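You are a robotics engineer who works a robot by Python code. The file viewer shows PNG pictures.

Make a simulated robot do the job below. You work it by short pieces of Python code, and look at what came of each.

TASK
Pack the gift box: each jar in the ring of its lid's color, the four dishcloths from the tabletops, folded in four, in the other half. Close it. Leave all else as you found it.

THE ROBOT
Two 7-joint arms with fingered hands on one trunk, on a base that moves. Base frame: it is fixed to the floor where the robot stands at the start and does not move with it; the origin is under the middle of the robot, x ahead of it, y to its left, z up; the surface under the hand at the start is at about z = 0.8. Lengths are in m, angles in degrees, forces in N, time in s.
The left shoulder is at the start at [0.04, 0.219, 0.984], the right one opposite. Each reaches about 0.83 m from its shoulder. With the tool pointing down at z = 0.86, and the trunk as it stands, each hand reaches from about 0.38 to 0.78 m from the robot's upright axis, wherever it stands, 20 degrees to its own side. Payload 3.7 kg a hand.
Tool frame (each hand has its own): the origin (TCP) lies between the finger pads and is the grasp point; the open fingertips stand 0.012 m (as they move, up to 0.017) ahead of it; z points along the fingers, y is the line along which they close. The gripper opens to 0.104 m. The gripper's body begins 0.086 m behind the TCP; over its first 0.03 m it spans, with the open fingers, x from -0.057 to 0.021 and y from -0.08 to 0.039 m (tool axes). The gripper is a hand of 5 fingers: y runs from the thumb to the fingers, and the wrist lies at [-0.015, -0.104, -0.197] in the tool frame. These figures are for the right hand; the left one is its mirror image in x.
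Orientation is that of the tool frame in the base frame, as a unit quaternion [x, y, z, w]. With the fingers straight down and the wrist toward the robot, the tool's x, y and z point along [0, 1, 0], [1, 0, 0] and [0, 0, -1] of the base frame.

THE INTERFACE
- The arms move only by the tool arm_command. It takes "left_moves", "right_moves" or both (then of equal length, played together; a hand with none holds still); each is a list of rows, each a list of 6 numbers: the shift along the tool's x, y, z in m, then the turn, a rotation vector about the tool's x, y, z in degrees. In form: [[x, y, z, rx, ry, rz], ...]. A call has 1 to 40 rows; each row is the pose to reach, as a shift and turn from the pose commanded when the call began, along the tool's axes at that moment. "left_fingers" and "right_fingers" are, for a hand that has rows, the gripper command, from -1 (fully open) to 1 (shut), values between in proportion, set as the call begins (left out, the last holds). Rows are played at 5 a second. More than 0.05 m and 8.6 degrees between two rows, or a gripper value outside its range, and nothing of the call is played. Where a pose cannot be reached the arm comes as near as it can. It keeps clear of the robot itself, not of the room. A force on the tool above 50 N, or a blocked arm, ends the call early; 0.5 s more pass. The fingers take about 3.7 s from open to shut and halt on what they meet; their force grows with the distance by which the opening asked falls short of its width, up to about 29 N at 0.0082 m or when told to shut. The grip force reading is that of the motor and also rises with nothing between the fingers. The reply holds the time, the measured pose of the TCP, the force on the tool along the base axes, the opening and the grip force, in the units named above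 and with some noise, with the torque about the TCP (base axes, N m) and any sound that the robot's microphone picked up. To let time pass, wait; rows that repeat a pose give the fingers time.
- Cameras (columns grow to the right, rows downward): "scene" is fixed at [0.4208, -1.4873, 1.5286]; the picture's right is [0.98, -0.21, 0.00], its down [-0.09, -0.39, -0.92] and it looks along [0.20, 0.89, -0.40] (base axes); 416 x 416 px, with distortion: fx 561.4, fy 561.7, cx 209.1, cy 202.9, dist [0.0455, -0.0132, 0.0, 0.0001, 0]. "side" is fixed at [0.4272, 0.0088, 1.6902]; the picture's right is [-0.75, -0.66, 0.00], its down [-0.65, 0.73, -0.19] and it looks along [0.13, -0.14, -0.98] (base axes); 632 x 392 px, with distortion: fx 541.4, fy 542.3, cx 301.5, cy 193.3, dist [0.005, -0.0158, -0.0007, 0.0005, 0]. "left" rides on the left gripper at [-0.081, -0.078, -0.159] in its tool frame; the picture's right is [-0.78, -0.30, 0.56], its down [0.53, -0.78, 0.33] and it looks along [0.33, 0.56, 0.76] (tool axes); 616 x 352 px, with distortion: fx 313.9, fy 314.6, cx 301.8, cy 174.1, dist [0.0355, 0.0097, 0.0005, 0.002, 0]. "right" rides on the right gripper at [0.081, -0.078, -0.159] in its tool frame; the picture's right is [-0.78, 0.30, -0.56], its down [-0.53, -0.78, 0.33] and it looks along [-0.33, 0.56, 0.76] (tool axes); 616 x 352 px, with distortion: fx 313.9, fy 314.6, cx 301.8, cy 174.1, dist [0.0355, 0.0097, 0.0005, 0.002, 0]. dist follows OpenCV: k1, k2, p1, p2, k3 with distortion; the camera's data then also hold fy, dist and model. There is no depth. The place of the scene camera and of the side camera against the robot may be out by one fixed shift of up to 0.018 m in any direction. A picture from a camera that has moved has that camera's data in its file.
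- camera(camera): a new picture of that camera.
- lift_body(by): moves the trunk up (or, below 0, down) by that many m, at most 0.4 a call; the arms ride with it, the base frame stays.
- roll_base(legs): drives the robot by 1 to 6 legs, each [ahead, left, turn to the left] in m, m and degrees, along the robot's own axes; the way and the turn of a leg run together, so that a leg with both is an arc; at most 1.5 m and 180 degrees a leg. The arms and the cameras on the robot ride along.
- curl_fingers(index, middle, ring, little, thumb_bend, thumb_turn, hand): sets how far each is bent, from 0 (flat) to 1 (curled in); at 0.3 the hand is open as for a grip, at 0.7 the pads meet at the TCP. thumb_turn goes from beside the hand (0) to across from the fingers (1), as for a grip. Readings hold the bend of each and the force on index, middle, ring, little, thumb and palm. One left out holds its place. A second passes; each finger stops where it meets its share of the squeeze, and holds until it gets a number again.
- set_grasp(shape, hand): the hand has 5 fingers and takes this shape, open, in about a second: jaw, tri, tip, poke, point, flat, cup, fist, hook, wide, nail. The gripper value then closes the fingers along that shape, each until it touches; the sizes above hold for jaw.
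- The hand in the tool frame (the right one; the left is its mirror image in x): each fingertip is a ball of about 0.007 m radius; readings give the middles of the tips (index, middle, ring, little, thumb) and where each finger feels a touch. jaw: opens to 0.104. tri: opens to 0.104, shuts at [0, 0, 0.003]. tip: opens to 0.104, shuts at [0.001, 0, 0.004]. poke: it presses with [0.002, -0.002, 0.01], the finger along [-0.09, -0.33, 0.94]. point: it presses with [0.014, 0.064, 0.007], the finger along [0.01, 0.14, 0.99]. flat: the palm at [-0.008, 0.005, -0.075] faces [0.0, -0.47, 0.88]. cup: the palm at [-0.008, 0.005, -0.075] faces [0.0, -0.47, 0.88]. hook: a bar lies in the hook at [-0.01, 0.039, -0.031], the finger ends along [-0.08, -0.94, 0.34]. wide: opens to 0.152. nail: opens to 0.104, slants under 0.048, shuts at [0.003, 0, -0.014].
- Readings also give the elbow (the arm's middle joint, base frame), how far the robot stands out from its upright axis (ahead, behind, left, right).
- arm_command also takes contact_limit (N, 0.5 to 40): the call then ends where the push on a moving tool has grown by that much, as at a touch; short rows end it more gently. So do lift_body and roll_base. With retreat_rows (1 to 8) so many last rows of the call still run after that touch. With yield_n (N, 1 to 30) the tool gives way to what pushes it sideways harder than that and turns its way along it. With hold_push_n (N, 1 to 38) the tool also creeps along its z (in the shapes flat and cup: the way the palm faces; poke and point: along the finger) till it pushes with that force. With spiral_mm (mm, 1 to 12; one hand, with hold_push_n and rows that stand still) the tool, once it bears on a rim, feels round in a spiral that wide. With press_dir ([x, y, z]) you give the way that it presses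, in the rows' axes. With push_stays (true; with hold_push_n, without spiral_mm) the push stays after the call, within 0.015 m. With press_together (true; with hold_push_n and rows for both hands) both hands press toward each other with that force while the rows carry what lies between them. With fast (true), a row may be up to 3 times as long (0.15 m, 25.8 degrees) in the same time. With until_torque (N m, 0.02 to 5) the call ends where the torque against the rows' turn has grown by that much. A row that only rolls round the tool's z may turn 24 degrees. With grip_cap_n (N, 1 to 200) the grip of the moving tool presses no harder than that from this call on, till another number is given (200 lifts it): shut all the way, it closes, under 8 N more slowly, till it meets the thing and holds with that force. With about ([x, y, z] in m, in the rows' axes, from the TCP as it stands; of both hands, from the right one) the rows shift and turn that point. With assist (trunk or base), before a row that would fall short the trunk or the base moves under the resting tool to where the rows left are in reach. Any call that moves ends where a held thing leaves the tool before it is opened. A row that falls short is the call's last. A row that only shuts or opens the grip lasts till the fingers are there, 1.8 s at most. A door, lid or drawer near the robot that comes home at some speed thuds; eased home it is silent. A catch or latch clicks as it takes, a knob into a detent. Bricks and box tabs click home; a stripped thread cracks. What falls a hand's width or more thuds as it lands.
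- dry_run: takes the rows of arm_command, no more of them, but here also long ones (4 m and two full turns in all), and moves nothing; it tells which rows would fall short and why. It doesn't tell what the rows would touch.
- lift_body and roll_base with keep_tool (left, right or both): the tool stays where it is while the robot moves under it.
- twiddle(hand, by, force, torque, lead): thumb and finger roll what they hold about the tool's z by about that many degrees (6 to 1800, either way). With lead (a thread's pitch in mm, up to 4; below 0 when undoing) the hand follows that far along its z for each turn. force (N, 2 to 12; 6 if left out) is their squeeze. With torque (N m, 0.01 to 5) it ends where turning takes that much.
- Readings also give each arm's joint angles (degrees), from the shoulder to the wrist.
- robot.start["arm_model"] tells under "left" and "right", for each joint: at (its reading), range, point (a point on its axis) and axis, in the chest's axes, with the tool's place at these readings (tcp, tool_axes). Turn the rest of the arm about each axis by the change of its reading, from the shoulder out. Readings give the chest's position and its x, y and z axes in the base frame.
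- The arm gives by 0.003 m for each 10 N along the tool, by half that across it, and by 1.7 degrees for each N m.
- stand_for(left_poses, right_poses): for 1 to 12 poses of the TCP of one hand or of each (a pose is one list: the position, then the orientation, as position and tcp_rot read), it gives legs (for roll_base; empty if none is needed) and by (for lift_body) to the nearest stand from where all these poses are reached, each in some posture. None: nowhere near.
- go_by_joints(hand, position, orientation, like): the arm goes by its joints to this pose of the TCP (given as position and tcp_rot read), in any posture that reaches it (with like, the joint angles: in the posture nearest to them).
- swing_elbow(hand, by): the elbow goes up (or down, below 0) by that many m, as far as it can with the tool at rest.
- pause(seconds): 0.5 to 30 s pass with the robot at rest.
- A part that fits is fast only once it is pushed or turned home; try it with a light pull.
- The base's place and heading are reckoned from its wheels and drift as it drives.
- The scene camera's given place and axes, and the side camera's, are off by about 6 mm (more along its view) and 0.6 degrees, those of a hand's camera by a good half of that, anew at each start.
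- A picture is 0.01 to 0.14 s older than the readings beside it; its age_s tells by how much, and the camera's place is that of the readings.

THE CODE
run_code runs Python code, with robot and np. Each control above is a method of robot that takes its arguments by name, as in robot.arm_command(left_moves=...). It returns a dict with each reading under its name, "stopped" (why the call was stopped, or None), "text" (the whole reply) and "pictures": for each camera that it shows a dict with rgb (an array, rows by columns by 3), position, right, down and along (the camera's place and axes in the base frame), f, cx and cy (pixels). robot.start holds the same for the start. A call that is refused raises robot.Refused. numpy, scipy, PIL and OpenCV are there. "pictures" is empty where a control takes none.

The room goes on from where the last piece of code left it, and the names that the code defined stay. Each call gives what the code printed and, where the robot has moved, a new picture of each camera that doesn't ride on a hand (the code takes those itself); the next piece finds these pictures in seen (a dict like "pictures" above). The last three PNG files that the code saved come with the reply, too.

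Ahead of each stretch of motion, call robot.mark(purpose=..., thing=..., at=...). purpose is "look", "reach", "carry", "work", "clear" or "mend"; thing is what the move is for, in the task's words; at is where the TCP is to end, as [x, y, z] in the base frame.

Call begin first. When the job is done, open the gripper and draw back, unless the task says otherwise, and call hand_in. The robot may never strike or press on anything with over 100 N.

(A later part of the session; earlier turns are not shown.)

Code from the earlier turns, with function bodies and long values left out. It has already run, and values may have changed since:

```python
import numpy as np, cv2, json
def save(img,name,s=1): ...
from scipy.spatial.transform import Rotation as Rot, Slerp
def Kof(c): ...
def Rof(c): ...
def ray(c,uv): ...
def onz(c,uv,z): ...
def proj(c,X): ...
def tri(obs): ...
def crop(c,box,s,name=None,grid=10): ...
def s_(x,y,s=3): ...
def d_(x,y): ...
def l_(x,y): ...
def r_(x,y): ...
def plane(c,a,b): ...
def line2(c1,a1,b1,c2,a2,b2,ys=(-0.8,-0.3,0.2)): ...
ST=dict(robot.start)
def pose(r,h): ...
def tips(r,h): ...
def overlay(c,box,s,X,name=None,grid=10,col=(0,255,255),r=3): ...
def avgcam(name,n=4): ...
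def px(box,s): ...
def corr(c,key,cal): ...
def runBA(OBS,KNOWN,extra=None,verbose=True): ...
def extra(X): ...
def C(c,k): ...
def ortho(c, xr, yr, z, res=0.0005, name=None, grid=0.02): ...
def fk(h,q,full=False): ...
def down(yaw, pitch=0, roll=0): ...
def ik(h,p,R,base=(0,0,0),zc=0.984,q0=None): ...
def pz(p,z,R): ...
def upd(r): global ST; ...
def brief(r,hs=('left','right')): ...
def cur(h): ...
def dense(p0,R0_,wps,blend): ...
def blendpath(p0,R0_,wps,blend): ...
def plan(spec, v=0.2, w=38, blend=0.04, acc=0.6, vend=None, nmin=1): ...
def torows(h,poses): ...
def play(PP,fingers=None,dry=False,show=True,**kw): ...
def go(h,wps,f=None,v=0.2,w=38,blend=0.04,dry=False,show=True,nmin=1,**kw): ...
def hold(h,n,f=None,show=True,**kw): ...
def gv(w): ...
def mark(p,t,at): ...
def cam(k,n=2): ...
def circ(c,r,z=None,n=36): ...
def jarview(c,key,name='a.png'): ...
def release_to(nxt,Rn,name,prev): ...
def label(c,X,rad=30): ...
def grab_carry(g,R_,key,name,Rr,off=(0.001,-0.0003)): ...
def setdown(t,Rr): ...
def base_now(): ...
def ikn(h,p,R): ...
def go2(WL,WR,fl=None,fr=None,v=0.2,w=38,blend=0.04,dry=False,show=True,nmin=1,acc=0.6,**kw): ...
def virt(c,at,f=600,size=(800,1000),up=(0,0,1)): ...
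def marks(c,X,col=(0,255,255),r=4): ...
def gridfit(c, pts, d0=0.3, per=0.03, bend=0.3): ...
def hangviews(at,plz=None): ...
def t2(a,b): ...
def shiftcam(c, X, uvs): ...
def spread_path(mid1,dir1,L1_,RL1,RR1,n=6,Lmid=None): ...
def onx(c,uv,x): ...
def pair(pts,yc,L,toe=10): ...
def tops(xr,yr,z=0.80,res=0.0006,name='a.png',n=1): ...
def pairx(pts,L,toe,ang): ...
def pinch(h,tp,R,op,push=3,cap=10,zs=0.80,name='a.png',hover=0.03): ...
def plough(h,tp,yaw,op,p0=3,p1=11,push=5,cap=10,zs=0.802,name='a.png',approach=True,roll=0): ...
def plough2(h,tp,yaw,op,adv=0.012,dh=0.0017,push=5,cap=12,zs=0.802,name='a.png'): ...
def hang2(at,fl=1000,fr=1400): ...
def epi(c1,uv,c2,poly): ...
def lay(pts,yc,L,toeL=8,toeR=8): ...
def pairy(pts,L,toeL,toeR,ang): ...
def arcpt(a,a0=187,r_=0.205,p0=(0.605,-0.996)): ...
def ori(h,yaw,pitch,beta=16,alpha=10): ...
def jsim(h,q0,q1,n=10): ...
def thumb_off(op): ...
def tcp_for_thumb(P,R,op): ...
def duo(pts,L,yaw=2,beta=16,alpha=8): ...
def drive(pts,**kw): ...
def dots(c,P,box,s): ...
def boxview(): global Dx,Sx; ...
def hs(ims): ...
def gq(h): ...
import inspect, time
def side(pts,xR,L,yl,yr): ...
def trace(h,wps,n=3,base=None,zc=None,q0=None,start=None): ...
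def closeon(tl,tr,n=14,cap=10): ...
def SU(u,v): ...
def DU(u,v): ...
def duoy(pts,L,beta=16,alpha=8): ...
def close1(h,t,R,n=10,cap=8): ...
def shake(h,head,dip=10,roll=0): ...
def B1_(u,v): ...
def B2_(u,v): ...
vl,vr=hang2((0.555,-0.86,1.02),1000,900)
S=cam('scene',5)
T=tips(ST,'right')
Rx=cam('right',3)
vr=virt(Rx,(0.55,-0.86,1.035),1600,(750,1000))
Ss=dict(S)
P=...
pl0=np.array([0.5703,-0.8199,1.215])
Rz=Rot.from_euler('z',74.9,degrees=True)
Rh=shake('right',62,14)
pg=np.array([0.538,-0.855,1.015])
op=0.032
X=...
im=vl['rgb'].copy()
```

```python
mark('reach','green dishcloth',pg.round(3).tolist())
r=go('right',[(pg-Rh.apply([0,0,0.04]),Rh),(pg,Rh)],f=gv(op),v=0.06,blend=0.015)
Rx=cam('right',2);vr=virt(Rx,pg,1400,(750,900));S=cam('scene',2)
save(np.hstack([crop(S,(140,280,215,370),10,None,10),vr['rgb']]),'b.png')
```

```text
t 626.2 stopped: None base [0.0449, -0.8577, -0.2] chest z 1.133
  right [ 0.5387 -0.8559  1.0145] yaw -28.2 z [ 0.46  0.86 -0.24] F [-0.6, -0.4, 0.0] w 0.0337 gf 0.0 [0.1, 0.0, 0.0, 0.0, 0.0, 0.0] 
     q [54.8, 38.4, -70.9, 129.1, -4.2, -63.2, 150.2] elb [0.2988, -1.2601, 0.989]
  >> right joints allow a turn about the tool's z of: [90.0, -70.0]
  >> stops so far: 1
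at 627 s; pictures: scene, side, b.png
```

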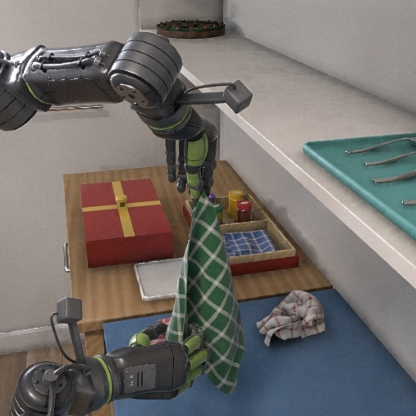

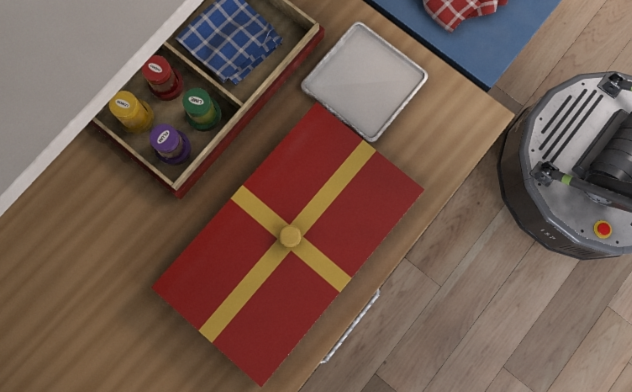

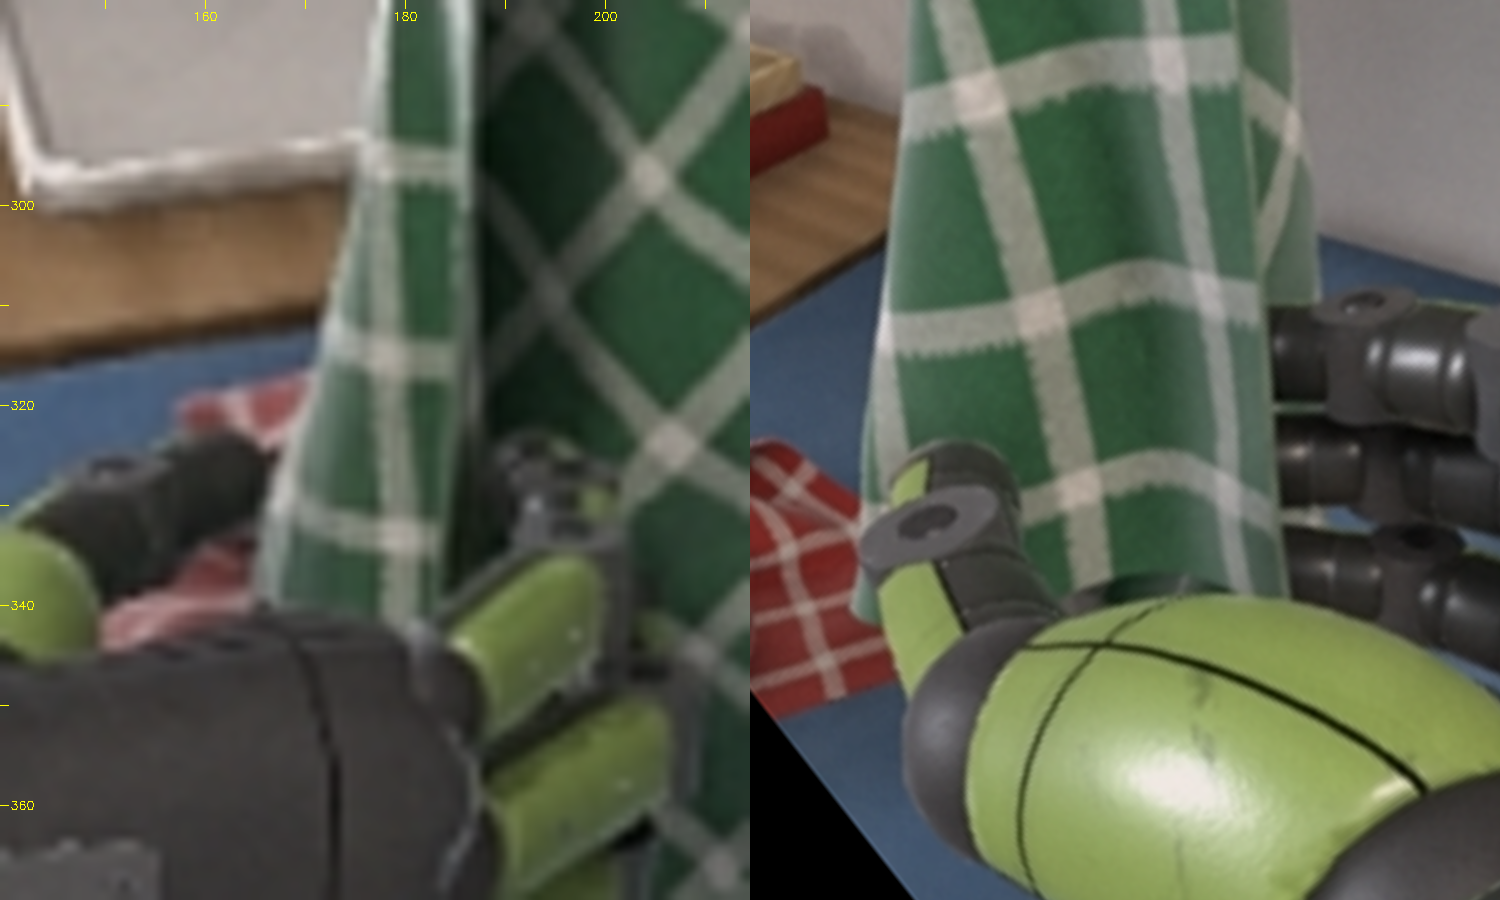

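```python
r=go('right',[(pg+Rh.apply([0,0.003,0.002]),Rh)],f=1,v=0.01,nmin=8,grip_cap_n=8)
print(gq('right'),gq('left'))
Rx=cam('right',2);vr=virt(Rx,pg,1400,(750,900));S=cam('scene',2)
save(np.hstack([crop(S,(140,280,215,370),10,None,10),vr['rgb']]),'b.png')
```

```text
t 630.4 stopped: None base [0.0449, -0.8577, -0.2] chest z 1.133
  right [ 0.5423 -0.8555  1.0147] yaw -28.2 z [ 0.46  0.86 -0.24] F [0.0, 0.0, 0.2] w 0.0 gf 8.0 [0.0, 0.0, 0.0, 0.0, 0.0, 0.0] 
     q [55.0, 38.2, -70.7, 128.4, -3.9, -62.7, 150.1] elb [0.3, -1.2591, 0.9891]
  >> right joints allow a turn about the tool's z of: [100.0, -70.0]
  >> stops so far: 1
{'dy': 0.011, 'splay': 0.017, 'di': 0.0145, 'dm': 0.0137, 'gf': 8.0} {'dy': 0.01, 'splay': 0.0182, 'di': 0.0131, 'dm': 0.0141, 'gf': 7.7}
at 631 s; pictures: scene, side, b.png
```

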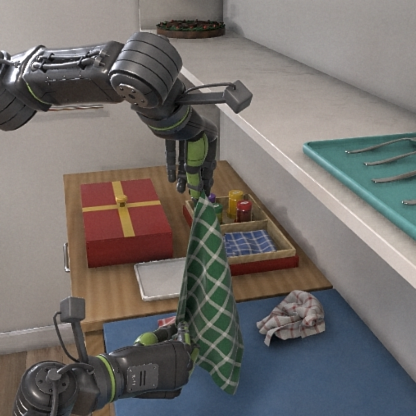

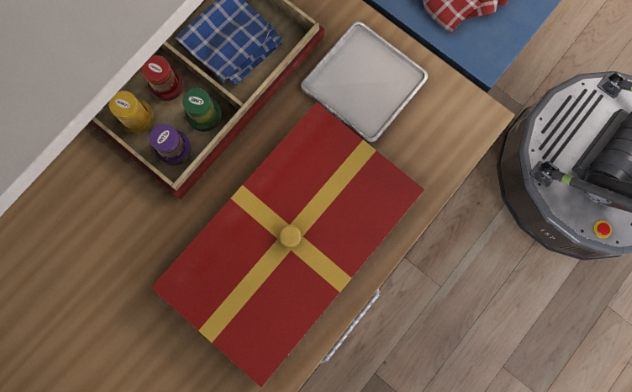

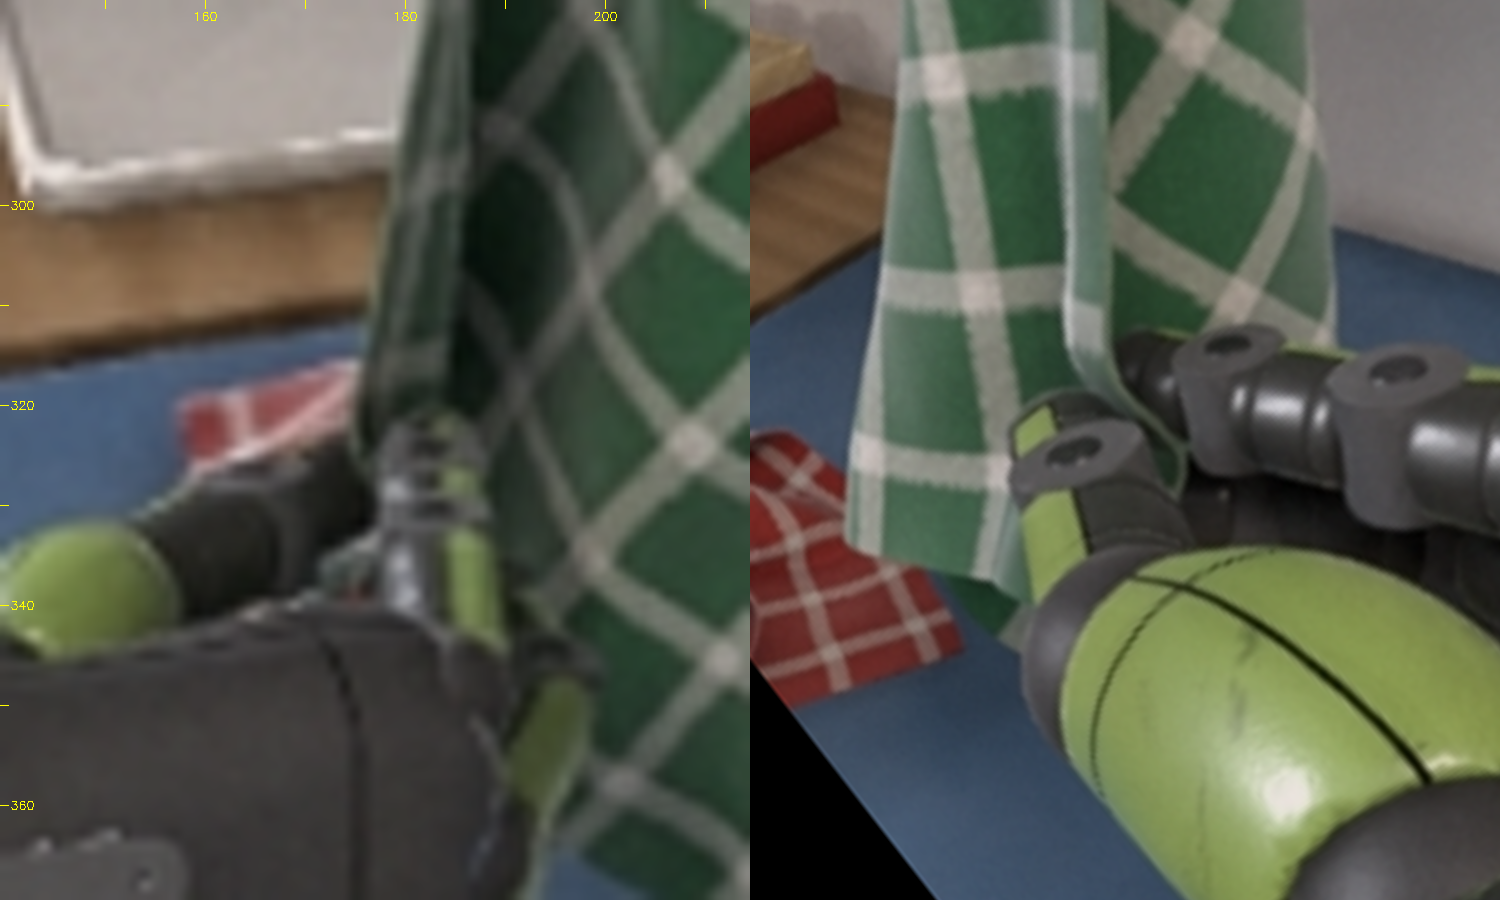

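```python
b=base_now();mid=np.array([b[0]+0.566,b[1]+0.062,1.10])
d=np.array([-np.cos(np.radians(49)),-np.sin(np.radians(49)),0])
WL,WR=spread_path(mid,d,0.216,down(-43,35),down(-21,22),6,0.012)
trace('left',WL,1);trace('right',WR,1)
go2(WL,WR,dry=True)
```

```text
left [ 0.605 -0.781  1.201] [ 131.   11. -105.   74.   84.  -98.   95.] 0 [ 0.33 -0.6   1.34]
left [ 0.624 -0.764  1.184] [ 129.   22. -105.   87.   76.  -84.   89.] 0 [ 0.32 -0.54  1.32]
left [ 0.642 -0.749  1.166] [ 126.   32. -105.   96.   68.  -68.   80.] 0 [ 0.32 -0.49  1.29]
left [ 0.657 -0.736  1.146] [ 121.   41. -106.   99.   63.  -50.   67.] 0 [ 0.3  -0.44  1.26]
left [ 0.672 -0.724  1.124] [ 116.   47. -107.   96.   72.  -29.   43.] 0 [ 0.3  -0.42  1.23]
left [ 0.684 -0.715  1.1  ] [ 95.  50. -85.  86. 105. -28. -12.] 0 [ 0.31 -0.41  1.15]
right [ 0.538 -0.863  1.024] [ 64.  37. -72. 131.   9. -74. 139.] 0 [ 0.32 -1.26  1.02]
right [ 0.535 -0.87   1.035] [ 73.  34. -73. 130.  20. -86. 130.] 0 [ 0.35 -1.24  1.06]
right [ 0.535 -0.875  1.049] [ 81.  29. -74. 127.  29. -97. 122.] 0 [ 0.37 -1.22  1.1 ]
right [ 0.535 -0.878  1.064] [  88.   23.  -75.  122.   36. -106.  115.] 0 [ 0.38 -1.19  1.13]
right [ 0.538 -0.879  1.081] [  96.   18.  -79.  115.   43. -112.  108.] 0 [ 0.39 -1.16  1.17]
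right [ 0.542 -0.878  1.1  ] [ 109.   12.  -88.  106.   53. -112.  103.] 0 [ 0.38 -1.12  1.23]
16 every row is in reach
left fingertips at the last pose, as now bent (base frame): [[0.683, -0.724, 1.098], [0.695, -0.709, 1.099], [0.702, -0.693, 1.099], [0.708, -0.68, 1.111], [0.682, -0.711, 1.093]]
right fingertips at the last pose, as now bent (base frame): [[0.549, -0.875, 1.097], [0.54, -0.89, 1.096], [0.533, -0.905, 1.099], [0.525, -0.917, 1.112], [0.537, -0.877, 1.093]]
at 631 s; pictures: scene, side
```

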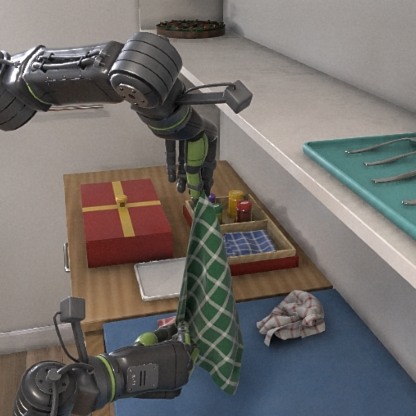

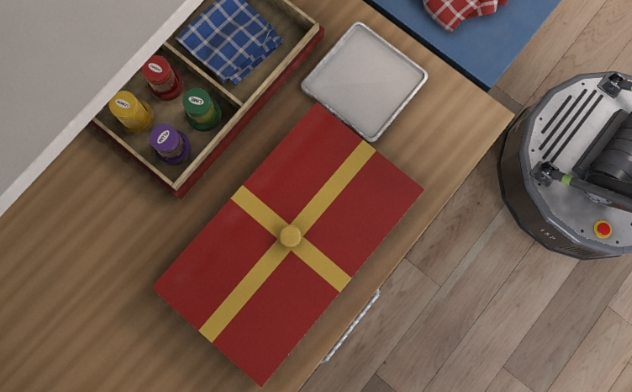

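```python
mark('work','green dishcloth',mid.round(3).tolist())
r=go2(WL,WR,v=0.12,w=36)
time.sleep(1.5)
print(gq('left'),gq('right'))
Lx=cam('left',1);Rx=cam('right',1);S=cam('scene',2)
save(np.vstack([Lx['rgb'],Rx['rgb']]),'a.png',1.6)
save(crop(S,(100,180,320,416),4,None,20),'b.png')
```

```text
t 635.3 stopped: None base [0.0449, -0.8577, -0.2] chest z 1.1332
  left [ 0.6837 -0.714   1.0997] yaw -42.7 z [ 0.42 -0.39 -0.82] F [0.4, -1.7, -0.9] w 0.0 gf 8.4 [0.0, 0.0, 0.0, 0.0, 0.1, 0.1] 
     q [102.4, 50.2, -95.7, 87.1, 112.3, -22.9, -15.2] elb [0.301, -0.409, 1.179]
  right [ 0.5433 -0.8786  1.0997] yaw -21.1 z [ 0.35 -0.13 -0.93] F [0.6, 0.2, 0.3] w 0.0 gf 8.5 [0.1, 0.1, 0.1, 0.1, 0.0, 0.0] 
     q [114.3, 12.2, -93.4, 106.7, 57.9, -107.2, 107.0] elb [0.3699, -1.126, 1.262]
  >> left joints allow a turn about the tool's z of: [80.0, 0.0]
  >> right joints allow a turn about the tool's z of: [90.0, -240.0]
  >> stops so far: 1
{'dy': 0.0111, 'splay': 0.019, 'di': 0.015, 'dm': 0.0142, 'gf': 8.4} {'dy': 0.011, 'splay': 0.017, 'di': 0.0145, 'dm': 0.0137, 'gf': 8.5}
at 636 s; pictures: scene, side, a.png, b.png
```

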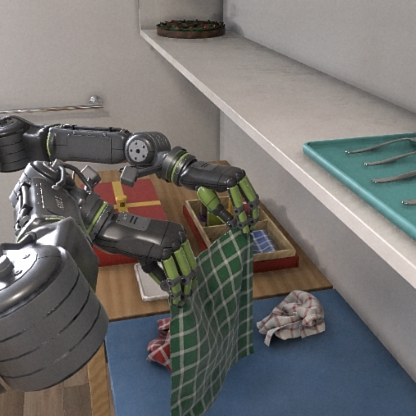

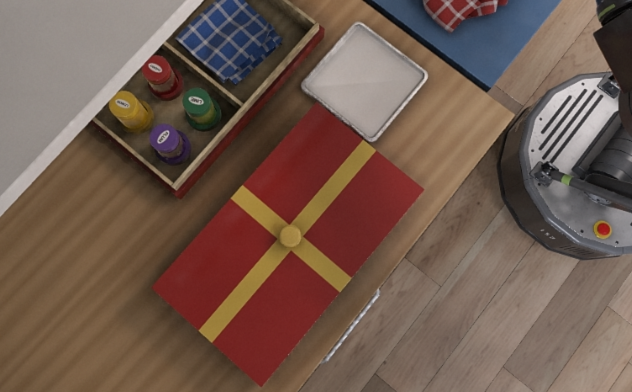

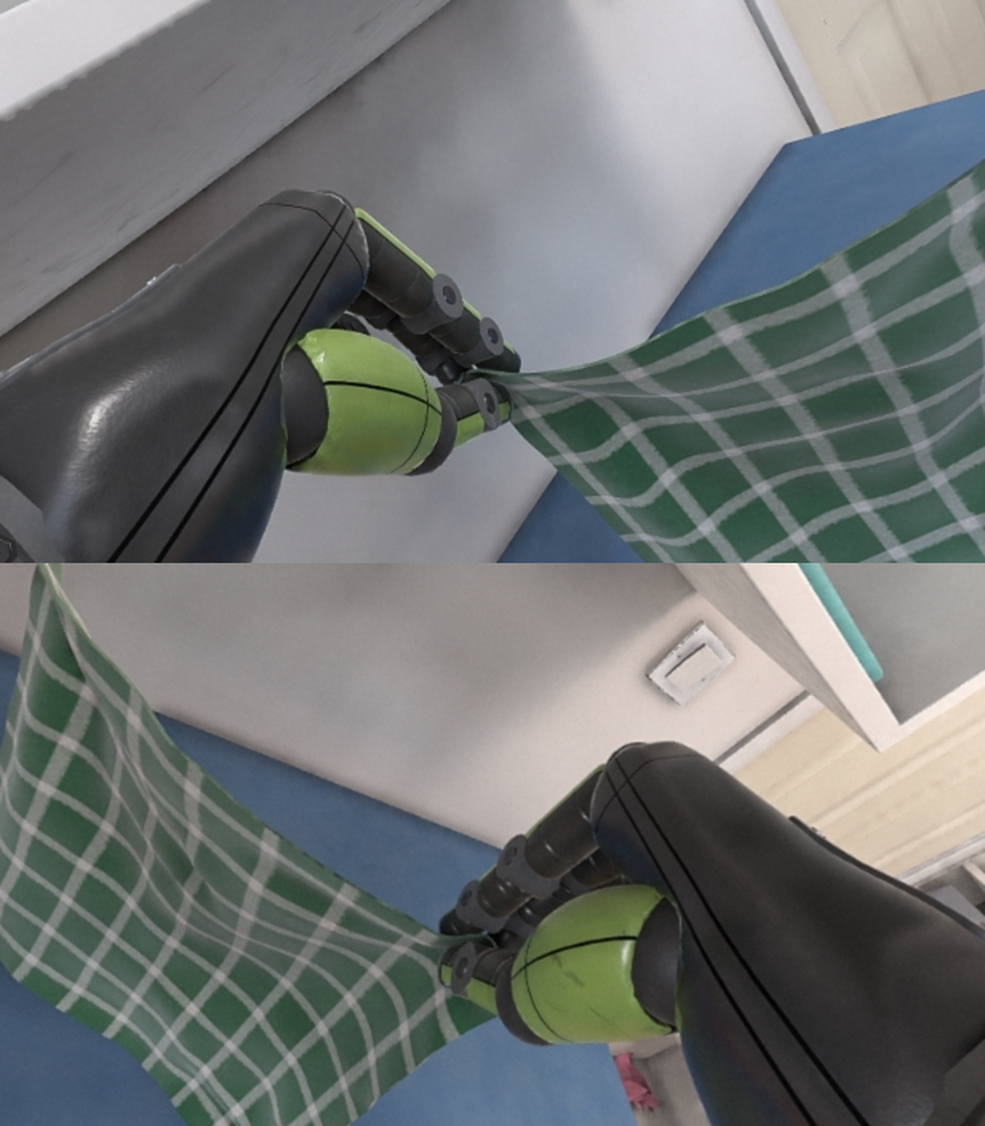

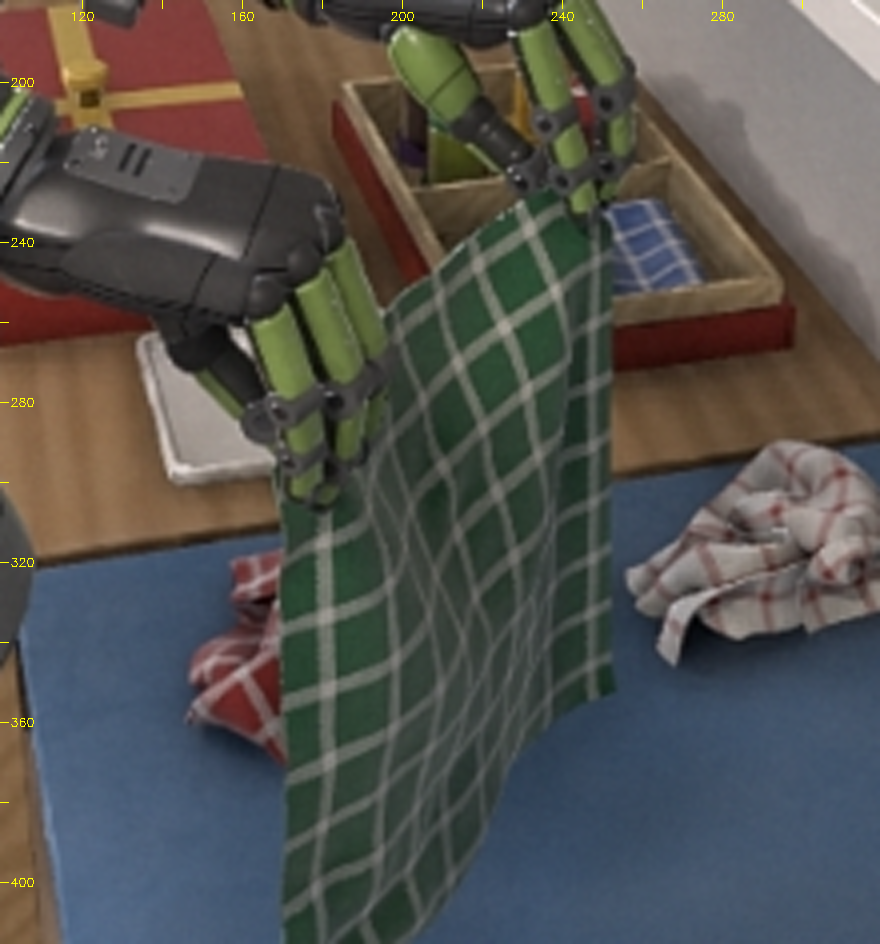

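```python
mark('carry','green dishcloth',[0.54,-1.11,1.10])
r=drive([(0.122,-0.72,-49)])
print(gq('left'),gq('right'))
Lx,Rx=tops((0.36,0.74),(-1.42,-0.98),0.80,0.0007,'a.png',1)
save(np.vstack([Lx['rgb'],Rx['rgb']]),'b.png',1.6)
```

```text
t 639.2 stopped: None base [0.1237, -0.7222, -48.6] chest z 1.1331
  left [ 0.6534 -1.1006  1.0997] yaw -90.9 z [-0.02 -0.58 -0.82] F [-1.1, -1.3, -1.1] w 0.0 gf 8.0 [0.0, 0.0, 0.0, 0.1, 0.1, 0.0] 
     q [102.4, 50.3, -95.7, 87.0, 112.3, -22.9, -15.2] elb [0.6269, -0.6124, 1.1789]
  right [ 0.4366 -1.1054  1.0999] yaw -69.5 z [ 0.13 -0.35 -0.93] F [0.4, -0.1, 0.1] w 0.0 gf 7.8 [0.0, 0.1, 0.1, 0.0, 0.0, 0.0] 
     q [114.3, 12.2, -93.4, 106.7, 57.9, -107.2, 106.9] elb [0.136, -1.1398, 1.2619]
  >> stops so far: 1
{'dy': 0.0105, 'splay': 0.0189, 'di': 0.0139, 'dm': 0.0144, 'gf': 8.0} {'dy': 0.011, 'splay': 0.017, 'di': 0.0145, 'dm': 0.0137, 'gf': 7.8}
at 639 s; pictures: scene, side, a.png, b.png
```

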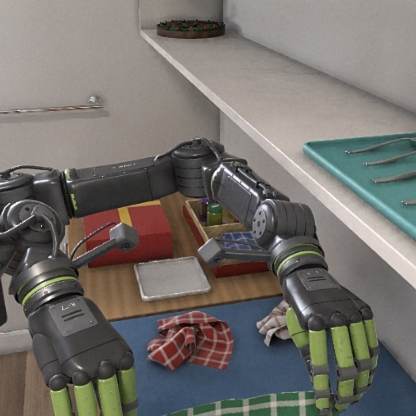

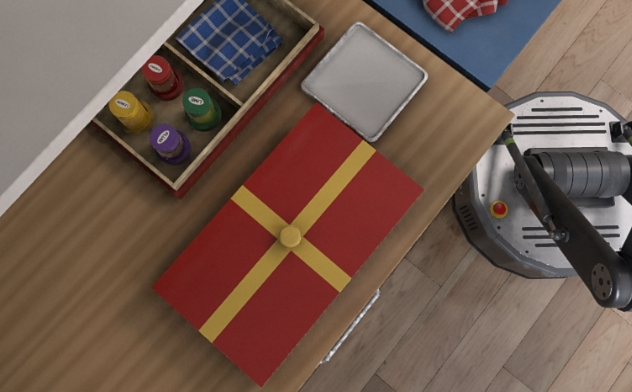

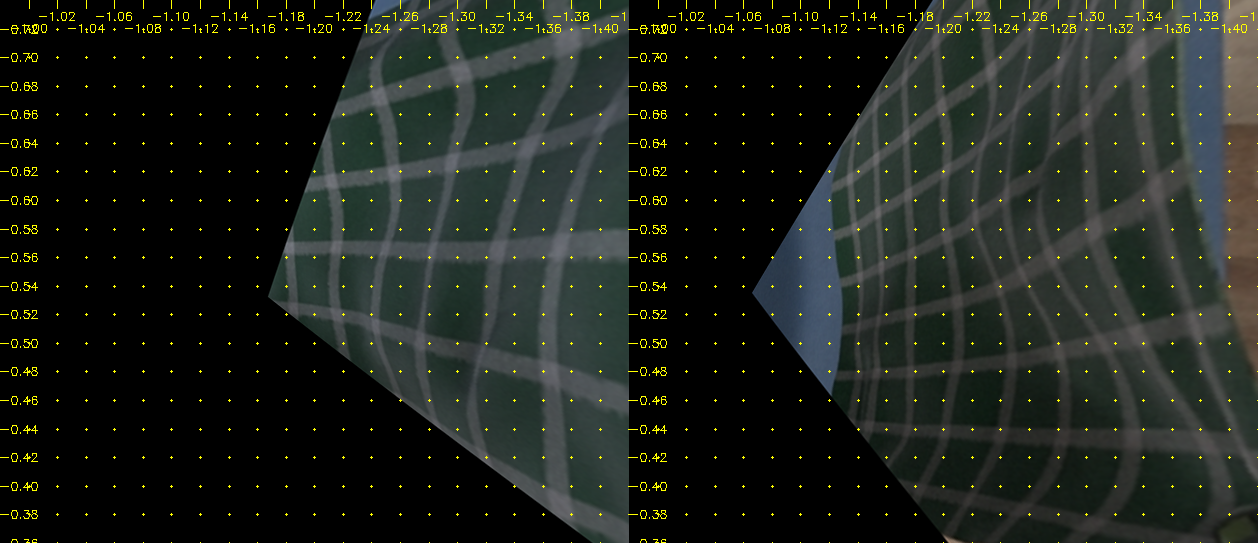

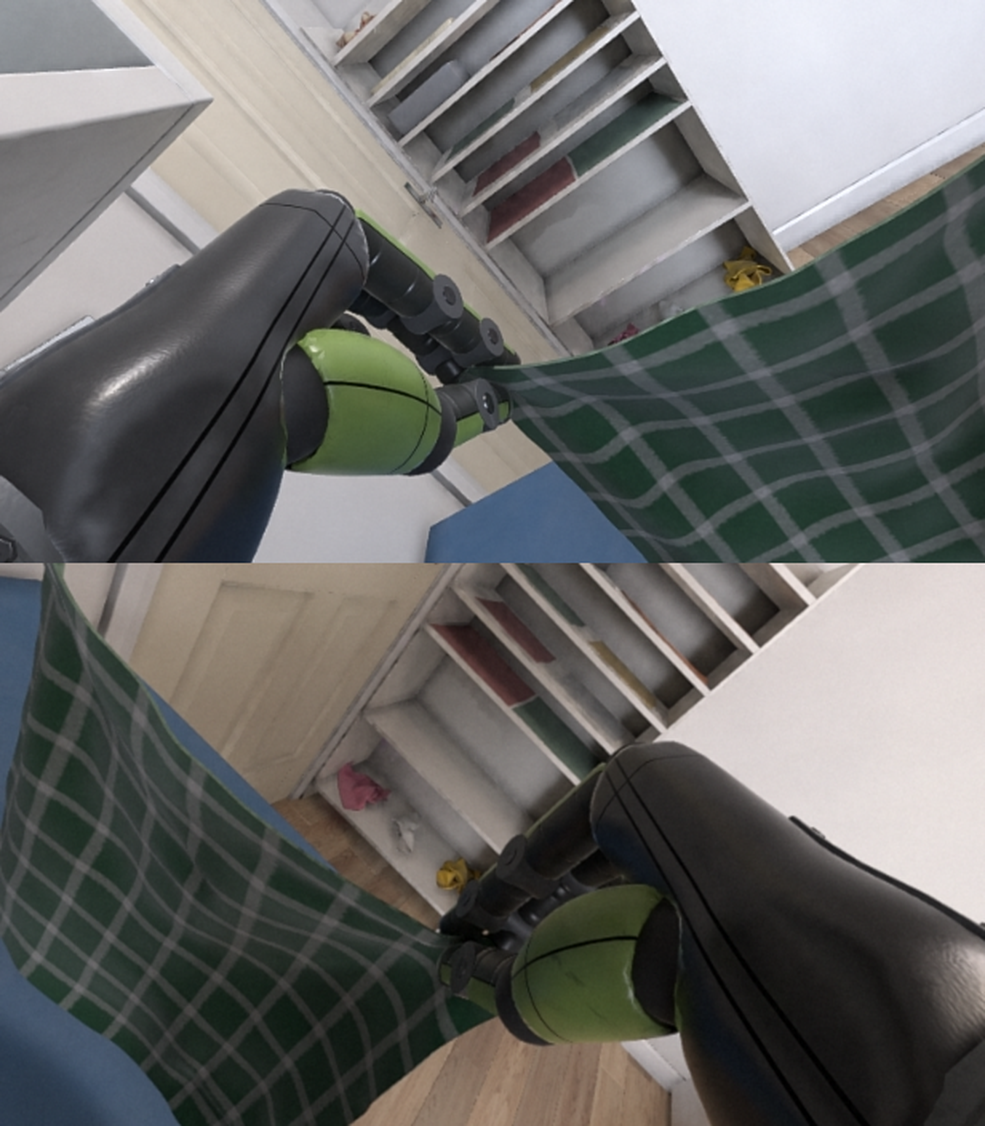

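```python
S=cam('scene',3);Tl=tips(ST,'left');print(proj(S,Tl).round(1))
save(crop(S,(290,350,400,416),10,None,10),'a.png')
print(onz(S,(104,322),0.8),onz(S,(108,370),0.8))
for u,v in [(104,322),(108,372)]: print(u,v,S['rgb'][v,u-4:u+5,2])
```

```text
[[334.7 422.6]
 [353.6 421. ]
 [366.6 412.7]
 [379.1 398.7]
 [340.4 419. ]]
[ 0.4326 -0.4688  0.8   ] [ 0.432  -0.6224  0.8   ]
104 322 [57 56 56 56 57 57 59 63 76]
108 372 [64 62 59 56 54 51 48 45 40]
at 641 s; pictures: a.png
```

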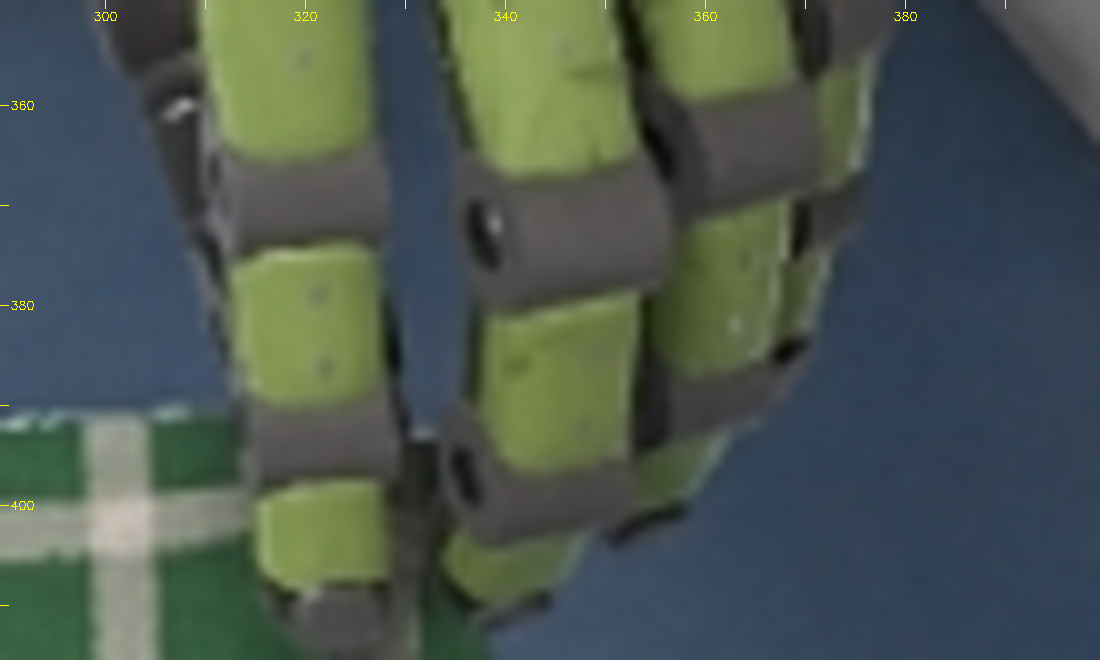

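```python
pts=[(-1.15,1.09,35,22),(-1.162,1.074,35,22),(-1.142,1.047,33,20),(-1.087,0.997,26,16),(-1.027,0.947,16,10),(-0.967,0.902,6,4)]
WL,WR=side(pts,0.436,0.225,-92,-70)
trace('left',WL,1);trace('right',WR,1)
mark('work','green dishcloth',[0.55,-0.967,0.90])
r=go2(WL,WR,v=0.12,blend=0.03)
print(gq('left'),gq('right'))
Lx,Rx=tops((0.36,0.74),(-1.24,-0.90),0.803,0.0006,'a.png',1)
save(np.vstack([Lx['rgb'],Rx['rgb']]),'b.png',1.6)
```

```text
left [ 0.661 -1.15   1.09 ] [ 97.  41. -91.  74. 116. -25. -23.] 0 [ 0.62 -0.67  1.17]
left [ 0.661 -1.162  1.074] [ 95.  39. -90.  72. 116. -24. -25.] 0 [ 0.62 -0.68  1.16]
left [ 0.661 -1.142  1.047] [ 94.  42. -92.  76. 115. -23. -24.] 0 [ 0.63 -0.66  1.15]
left [ 0.661 -1.087  0.997] [ 94.  49. -98.  85. 111. -24. -20.] 0 [ 0.63 -0.62  1.15]
left [ 0.661 -1.027  0.947] [  96.   55. -103.   91.  106.  -29.  -16.] 0 [ 0.63 -0.59  1.15]
left [ 0.661 -0.967  0.902] [  97.   60. -108.   96.  102.  -36.  -14.] 0 [ 0.63 -0.56  1.15]
right [ 0.436 -1.15   1.09 ] [ 113.   17.  -96.  105.   54. -102.  103.] 0 [ 0.12 -1.16  1.25]
right [ 0.436 -1.162  1.074] [ 111.   18.  -98.  105.   52. -100.  103.] 0 [ 0.12 -1.16  1.24]
right [ 0.436 -1.142  1.047] [ 109.   16.  -98.  106.   52. -101.  107.] 0 [ 0.13 -1.16  1.23]
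right [ 0.436 -1.087  0.997] [ 104.   10.  -99.  109.   54. -105.  116.] 0 [ 0.16 -1.15  1.21]
right [ 0.436 -1.027  0.947] [  98.    3.  -99.  108.   56. -107.  123.] 0 [ 0.19 -1.13  1.18]
right [ 0.436 -0.967  0.902] [  92.   -4.  -99.  106.   58. -107.  129.] 0 [ 0.22 -1.1   1.14]
t 645.3 stopped: None base [0.1237, -0.7221, -48.6] chest z 1.1332
  left [ 0.6621 -0.9664  0.9029] yaw -92.0 z [-0.   -0.11 -0.99] F [-3.6, -1.6, -1.1] w 0.0 gf 8.1 [0.1, 0.1, 0.1, 0.1, 0.1, 0.1] 
     q [98.6, 59.9, -109.9, 95.8, 102.9, -34.9, -14.4] elb [0.6258, -0.5601, 1.153]
  right [ 0.4364 -0.967   0.9022] yaw -70.1 z [ 0.03 -0.07 -1.  ] F [2.2, -0.4, 0.4] w 0.0 gf 7.8 [0.0, 0.1, 0.1, 0.0, 0.0, 0.0] 
     q [91.8, -3.7, -99.1, 106.1, 57.6, -107.6, 128.9] elb [0.2212, -1.1029, 1.1408]
  >> left joints allow a turn about the tool's z of: [150.0, 0.0]
  >> right joints allow a turn about the tool's z of: [60.0, -270.0]
  >> stops so far: 1
{'dy': 0.0105, 'splay': 0.0189, 'di': 0.0139, 'dm': 0.0144, 'gf': 8.1} {'dy': 0.0093, 'splay': 0.0161, 'di': 0.0125, 'dm': 0.0131, 'gf': 7.8}
at 645 s; pictures: scene, side, a.png, b.png
```

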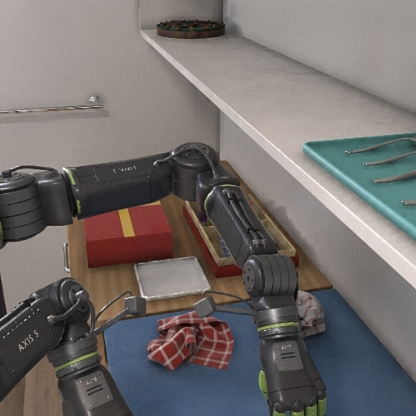

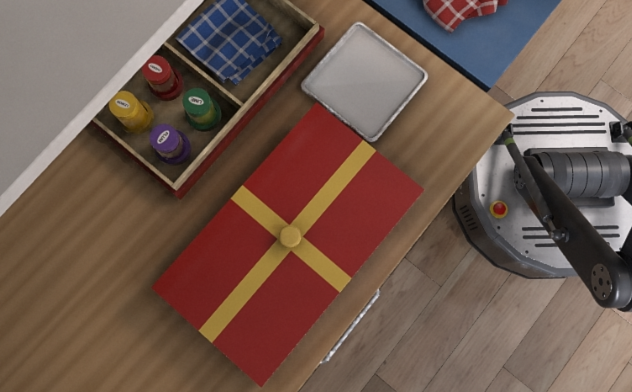

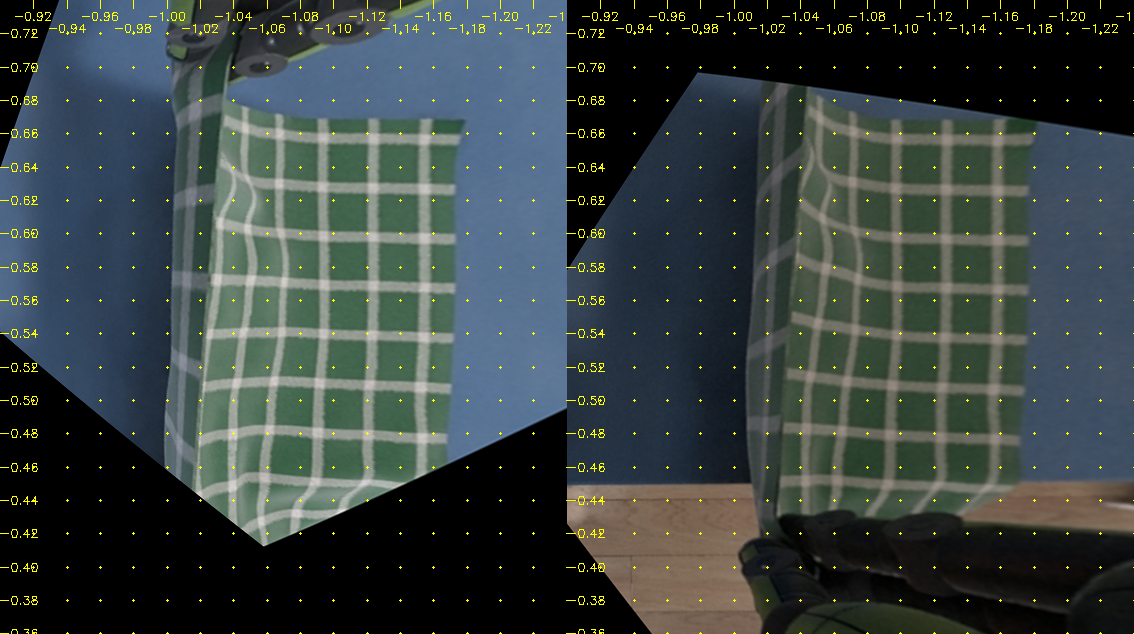

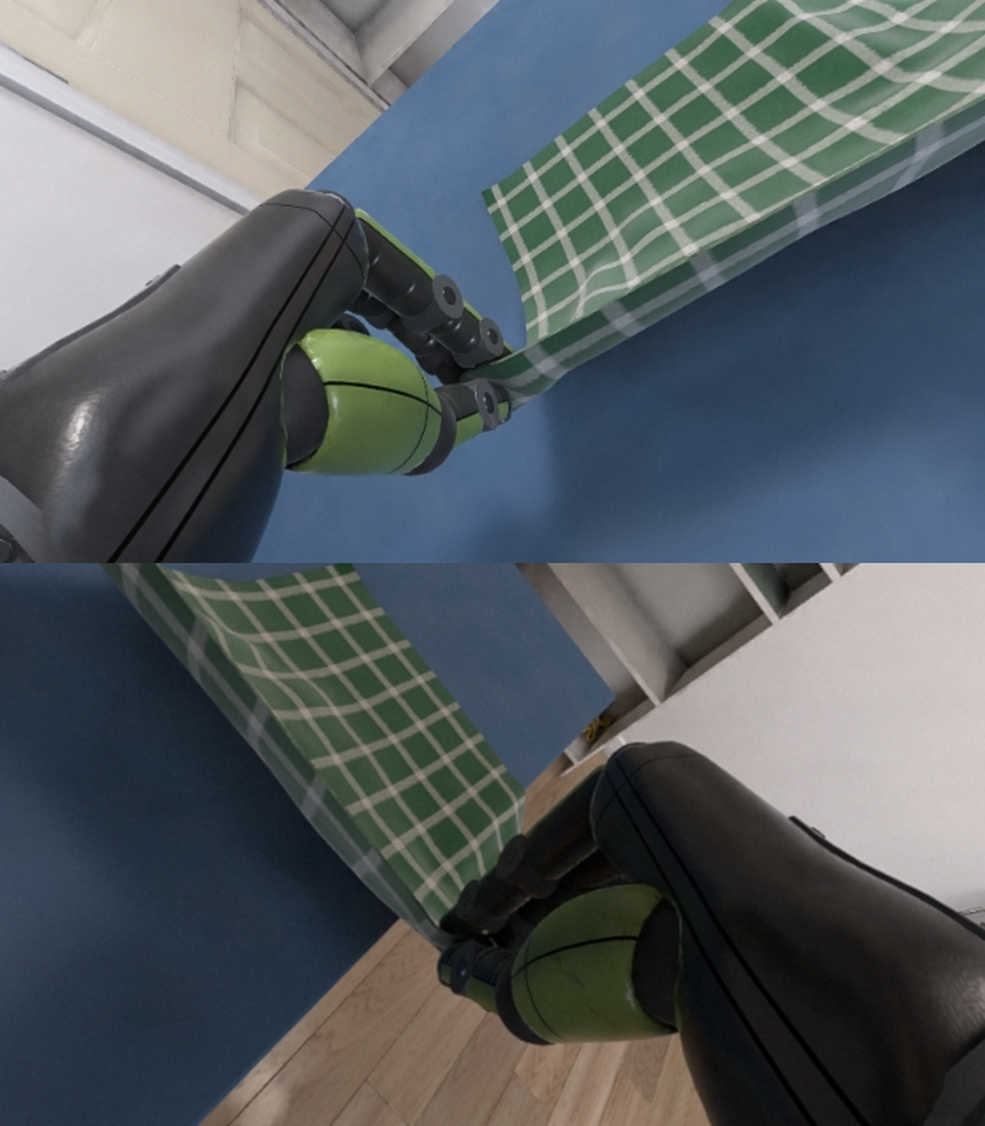

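```python
def ony(c,uv,y):
    o,d=ray(c,uv);return o+d*(y-o[1])/d[1]
vl=virt(Lx,(0.60,-0.967,0.905),700,(750,500));vr=virt(Rx,(0.50,-0.967,0.905),700,(750,500))
a=ortho(Lx,(0.42,0.70),(-1.01,-0.93),0.915,0.0003,None,0.02);b=ortho(Rx,(0.42,0.70),(-1.01,-0.93),0.915,0.0003,None,0.02)
save(np.hstack([a,b]),'a.png')
for uv in [(535,350),(612,305),(700,255),(802,197),(925,130)]:
    print('L',ony(Lx,(uv[0]/1.6,uv[1]/1.6),-0.972).round(3),onz(Lx,(uv[0]/1.6,uv[1]/1.6),0.915).round(3))
for uv in [(372,852),(318,785),(260,707),(203,625)]:
    print('R',ony(Rx,(uv[0]/1.6,(uv[1]-563)/1.6),-0.972).round(3),onz(Rx,(uv[0]/1.6,(uv[1]-563)/1.6),0.915).round(3))
```

```text
L [ 0.642 -0.972  0.893] [ 0.634 -0.958  0.915]
L [ 0.609 -0.972  0.89 ] [ 0.604 -0.956  0.915]
L [ 0.574 -0.972  0.887] [ 0.576 -0.955  0.915]
L [ 0.539 -0.972  0.883] [ 0.547 -0.953  0.915]
L [ 0.502 -0.972  0.879] [ 0.519 -0.951  0.915]
R [ 0.486 -0.972  0.883] [ 0.486 -0.951  0.915]
R [ 0.52  -0.972  0.885] [ 0.513 -0.952  0.915]
R [ 0.554 -0.972  0.89 ] [ 0.543 -0.955  0.915]
R [ 0.585 -0.972  0.897] [ 0.573 -0.959  0.915]
at 645 s; pictures: a.png
```

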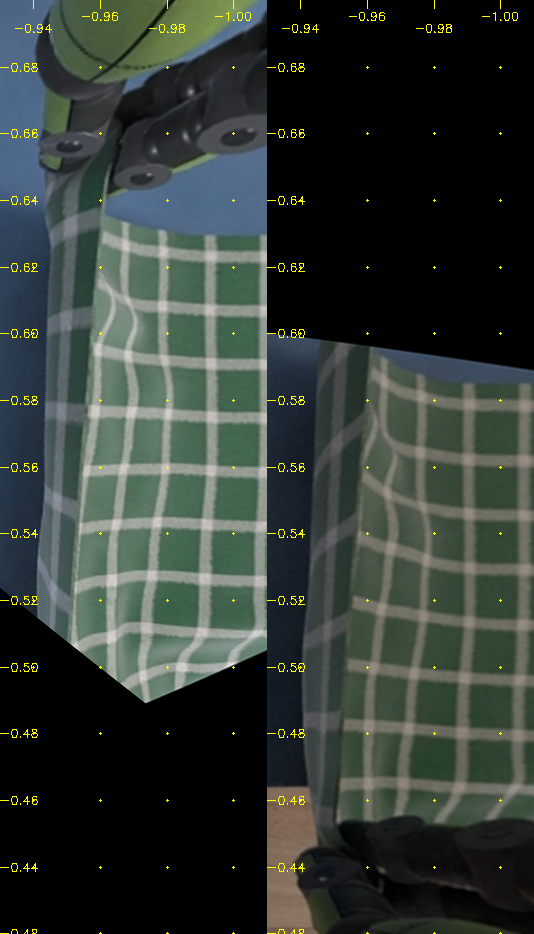

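```python
pf=[(-1.005,0.912,4,2),(-1.05,0.915,0,-1),(-1.098,0.899,-5,-5),(-1.135,0.868,-10,-10),(-1.155,0.838,-14,-14),(-1.157,0.823,-16,-16)]
WL2,WR2=side(pf,0.430,0.221,-92,-70)
go2(WL2,WR2,dry=True)
mark('work','green dishcloth',[0.54,-1.157,0.823])
r=go2(WL2,WR2,v=0.10,blend=0.025)
print(gq('left'),gq('right'))
Lx,Rx=tops((0.36,0.74),(-1.26,-0.92),0.808,0.0006,'a.png',1)
save(np.vstack([Lx['rgb'],Rx['rgb']]),'b.png',1.6)
```

```text
8 left hand would fall short: row 7, 8 (row 7: the arm is stretched; short by 0.009 m and 1.0 degrees; no clear posture reaches the last pose from here; it does with the base 0.1 m ahead and 0.0 to the left; it does with the tool turned by [-22.0, -20.0, -6.0] degrees about the base axes; with assist the robot looks for a place from which the rows are in reach)
left fingertips at the last pose, as now bent (base frame): [[0.643, -1.158, 0.819], [0.662, -1.159, 0.817], [0.679, -1.156, 0.824], [0.693, -1.163, 0.834], [0.654, -1.148, 0.821]]
right fingertips at the last pose, as now bent (base frame): [[0.437, -1.157, 0.818], [0.419, -1.159, 0.819], [0.404, -1.166, 0.822], [0.392, -1.176, 0.834], [0.427, -1.148, 0.822]]
t 649.0 stopped: None base [0.1237, -0.7221, -48.6] chest z 1.1333
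  left [ 0.6513 -1.1528  0.8406] yaw -92.1 z [ 0.01  0.24 -0.97] F [-2.8, -2.1, -0.9] w 0.0 gf 8.2 [0.0, 0.0, 0.1, 0.1, 0.1, 0.0] 
     q [84.3, 0.8, -101.0, 13.4, 112.6, -62.1, -35.1] elb [0.5089, -0.8511, 1.0979]
  right [ 0.4304 -1.155   0.8323] yaw -70.2 z [-0.09  0.24 -0.97] F [0.3, -0.4, 0.1] w 0.0 gf 7.9 [0.0, 0.1, 0.1, 0.0, 0.1, 0.0] 
     q [86.2, 19.6, -99.8, 85.8, 64.4, -78.9, 92.7] elb [0.1178, -1.1802, 1.1099]
  >> left hand out of reach, approached as far as the arm can: row 12 (row 12: the arm is stretched; short by 0.009 m and 1.0 degrees)
  >> left joints allow a turn about the tool's z of: [0.0, 0.0]
  >> right joints allow a turn about the tool's z of: [80.0, -130.0]
  >> stops so far: 1
{'dy': 0.0105, 'splay': 0.0189, 'di': 0.0139, 'dm': 0.0144, 'gf': 8.2} {'dy': 0.0093, 'splay': 0.0161, 'di': 0.0125, 'dm': 0.0131, 'gf': 7.9}
at 649 s; pictures: scene, side, a.png, b.png
```

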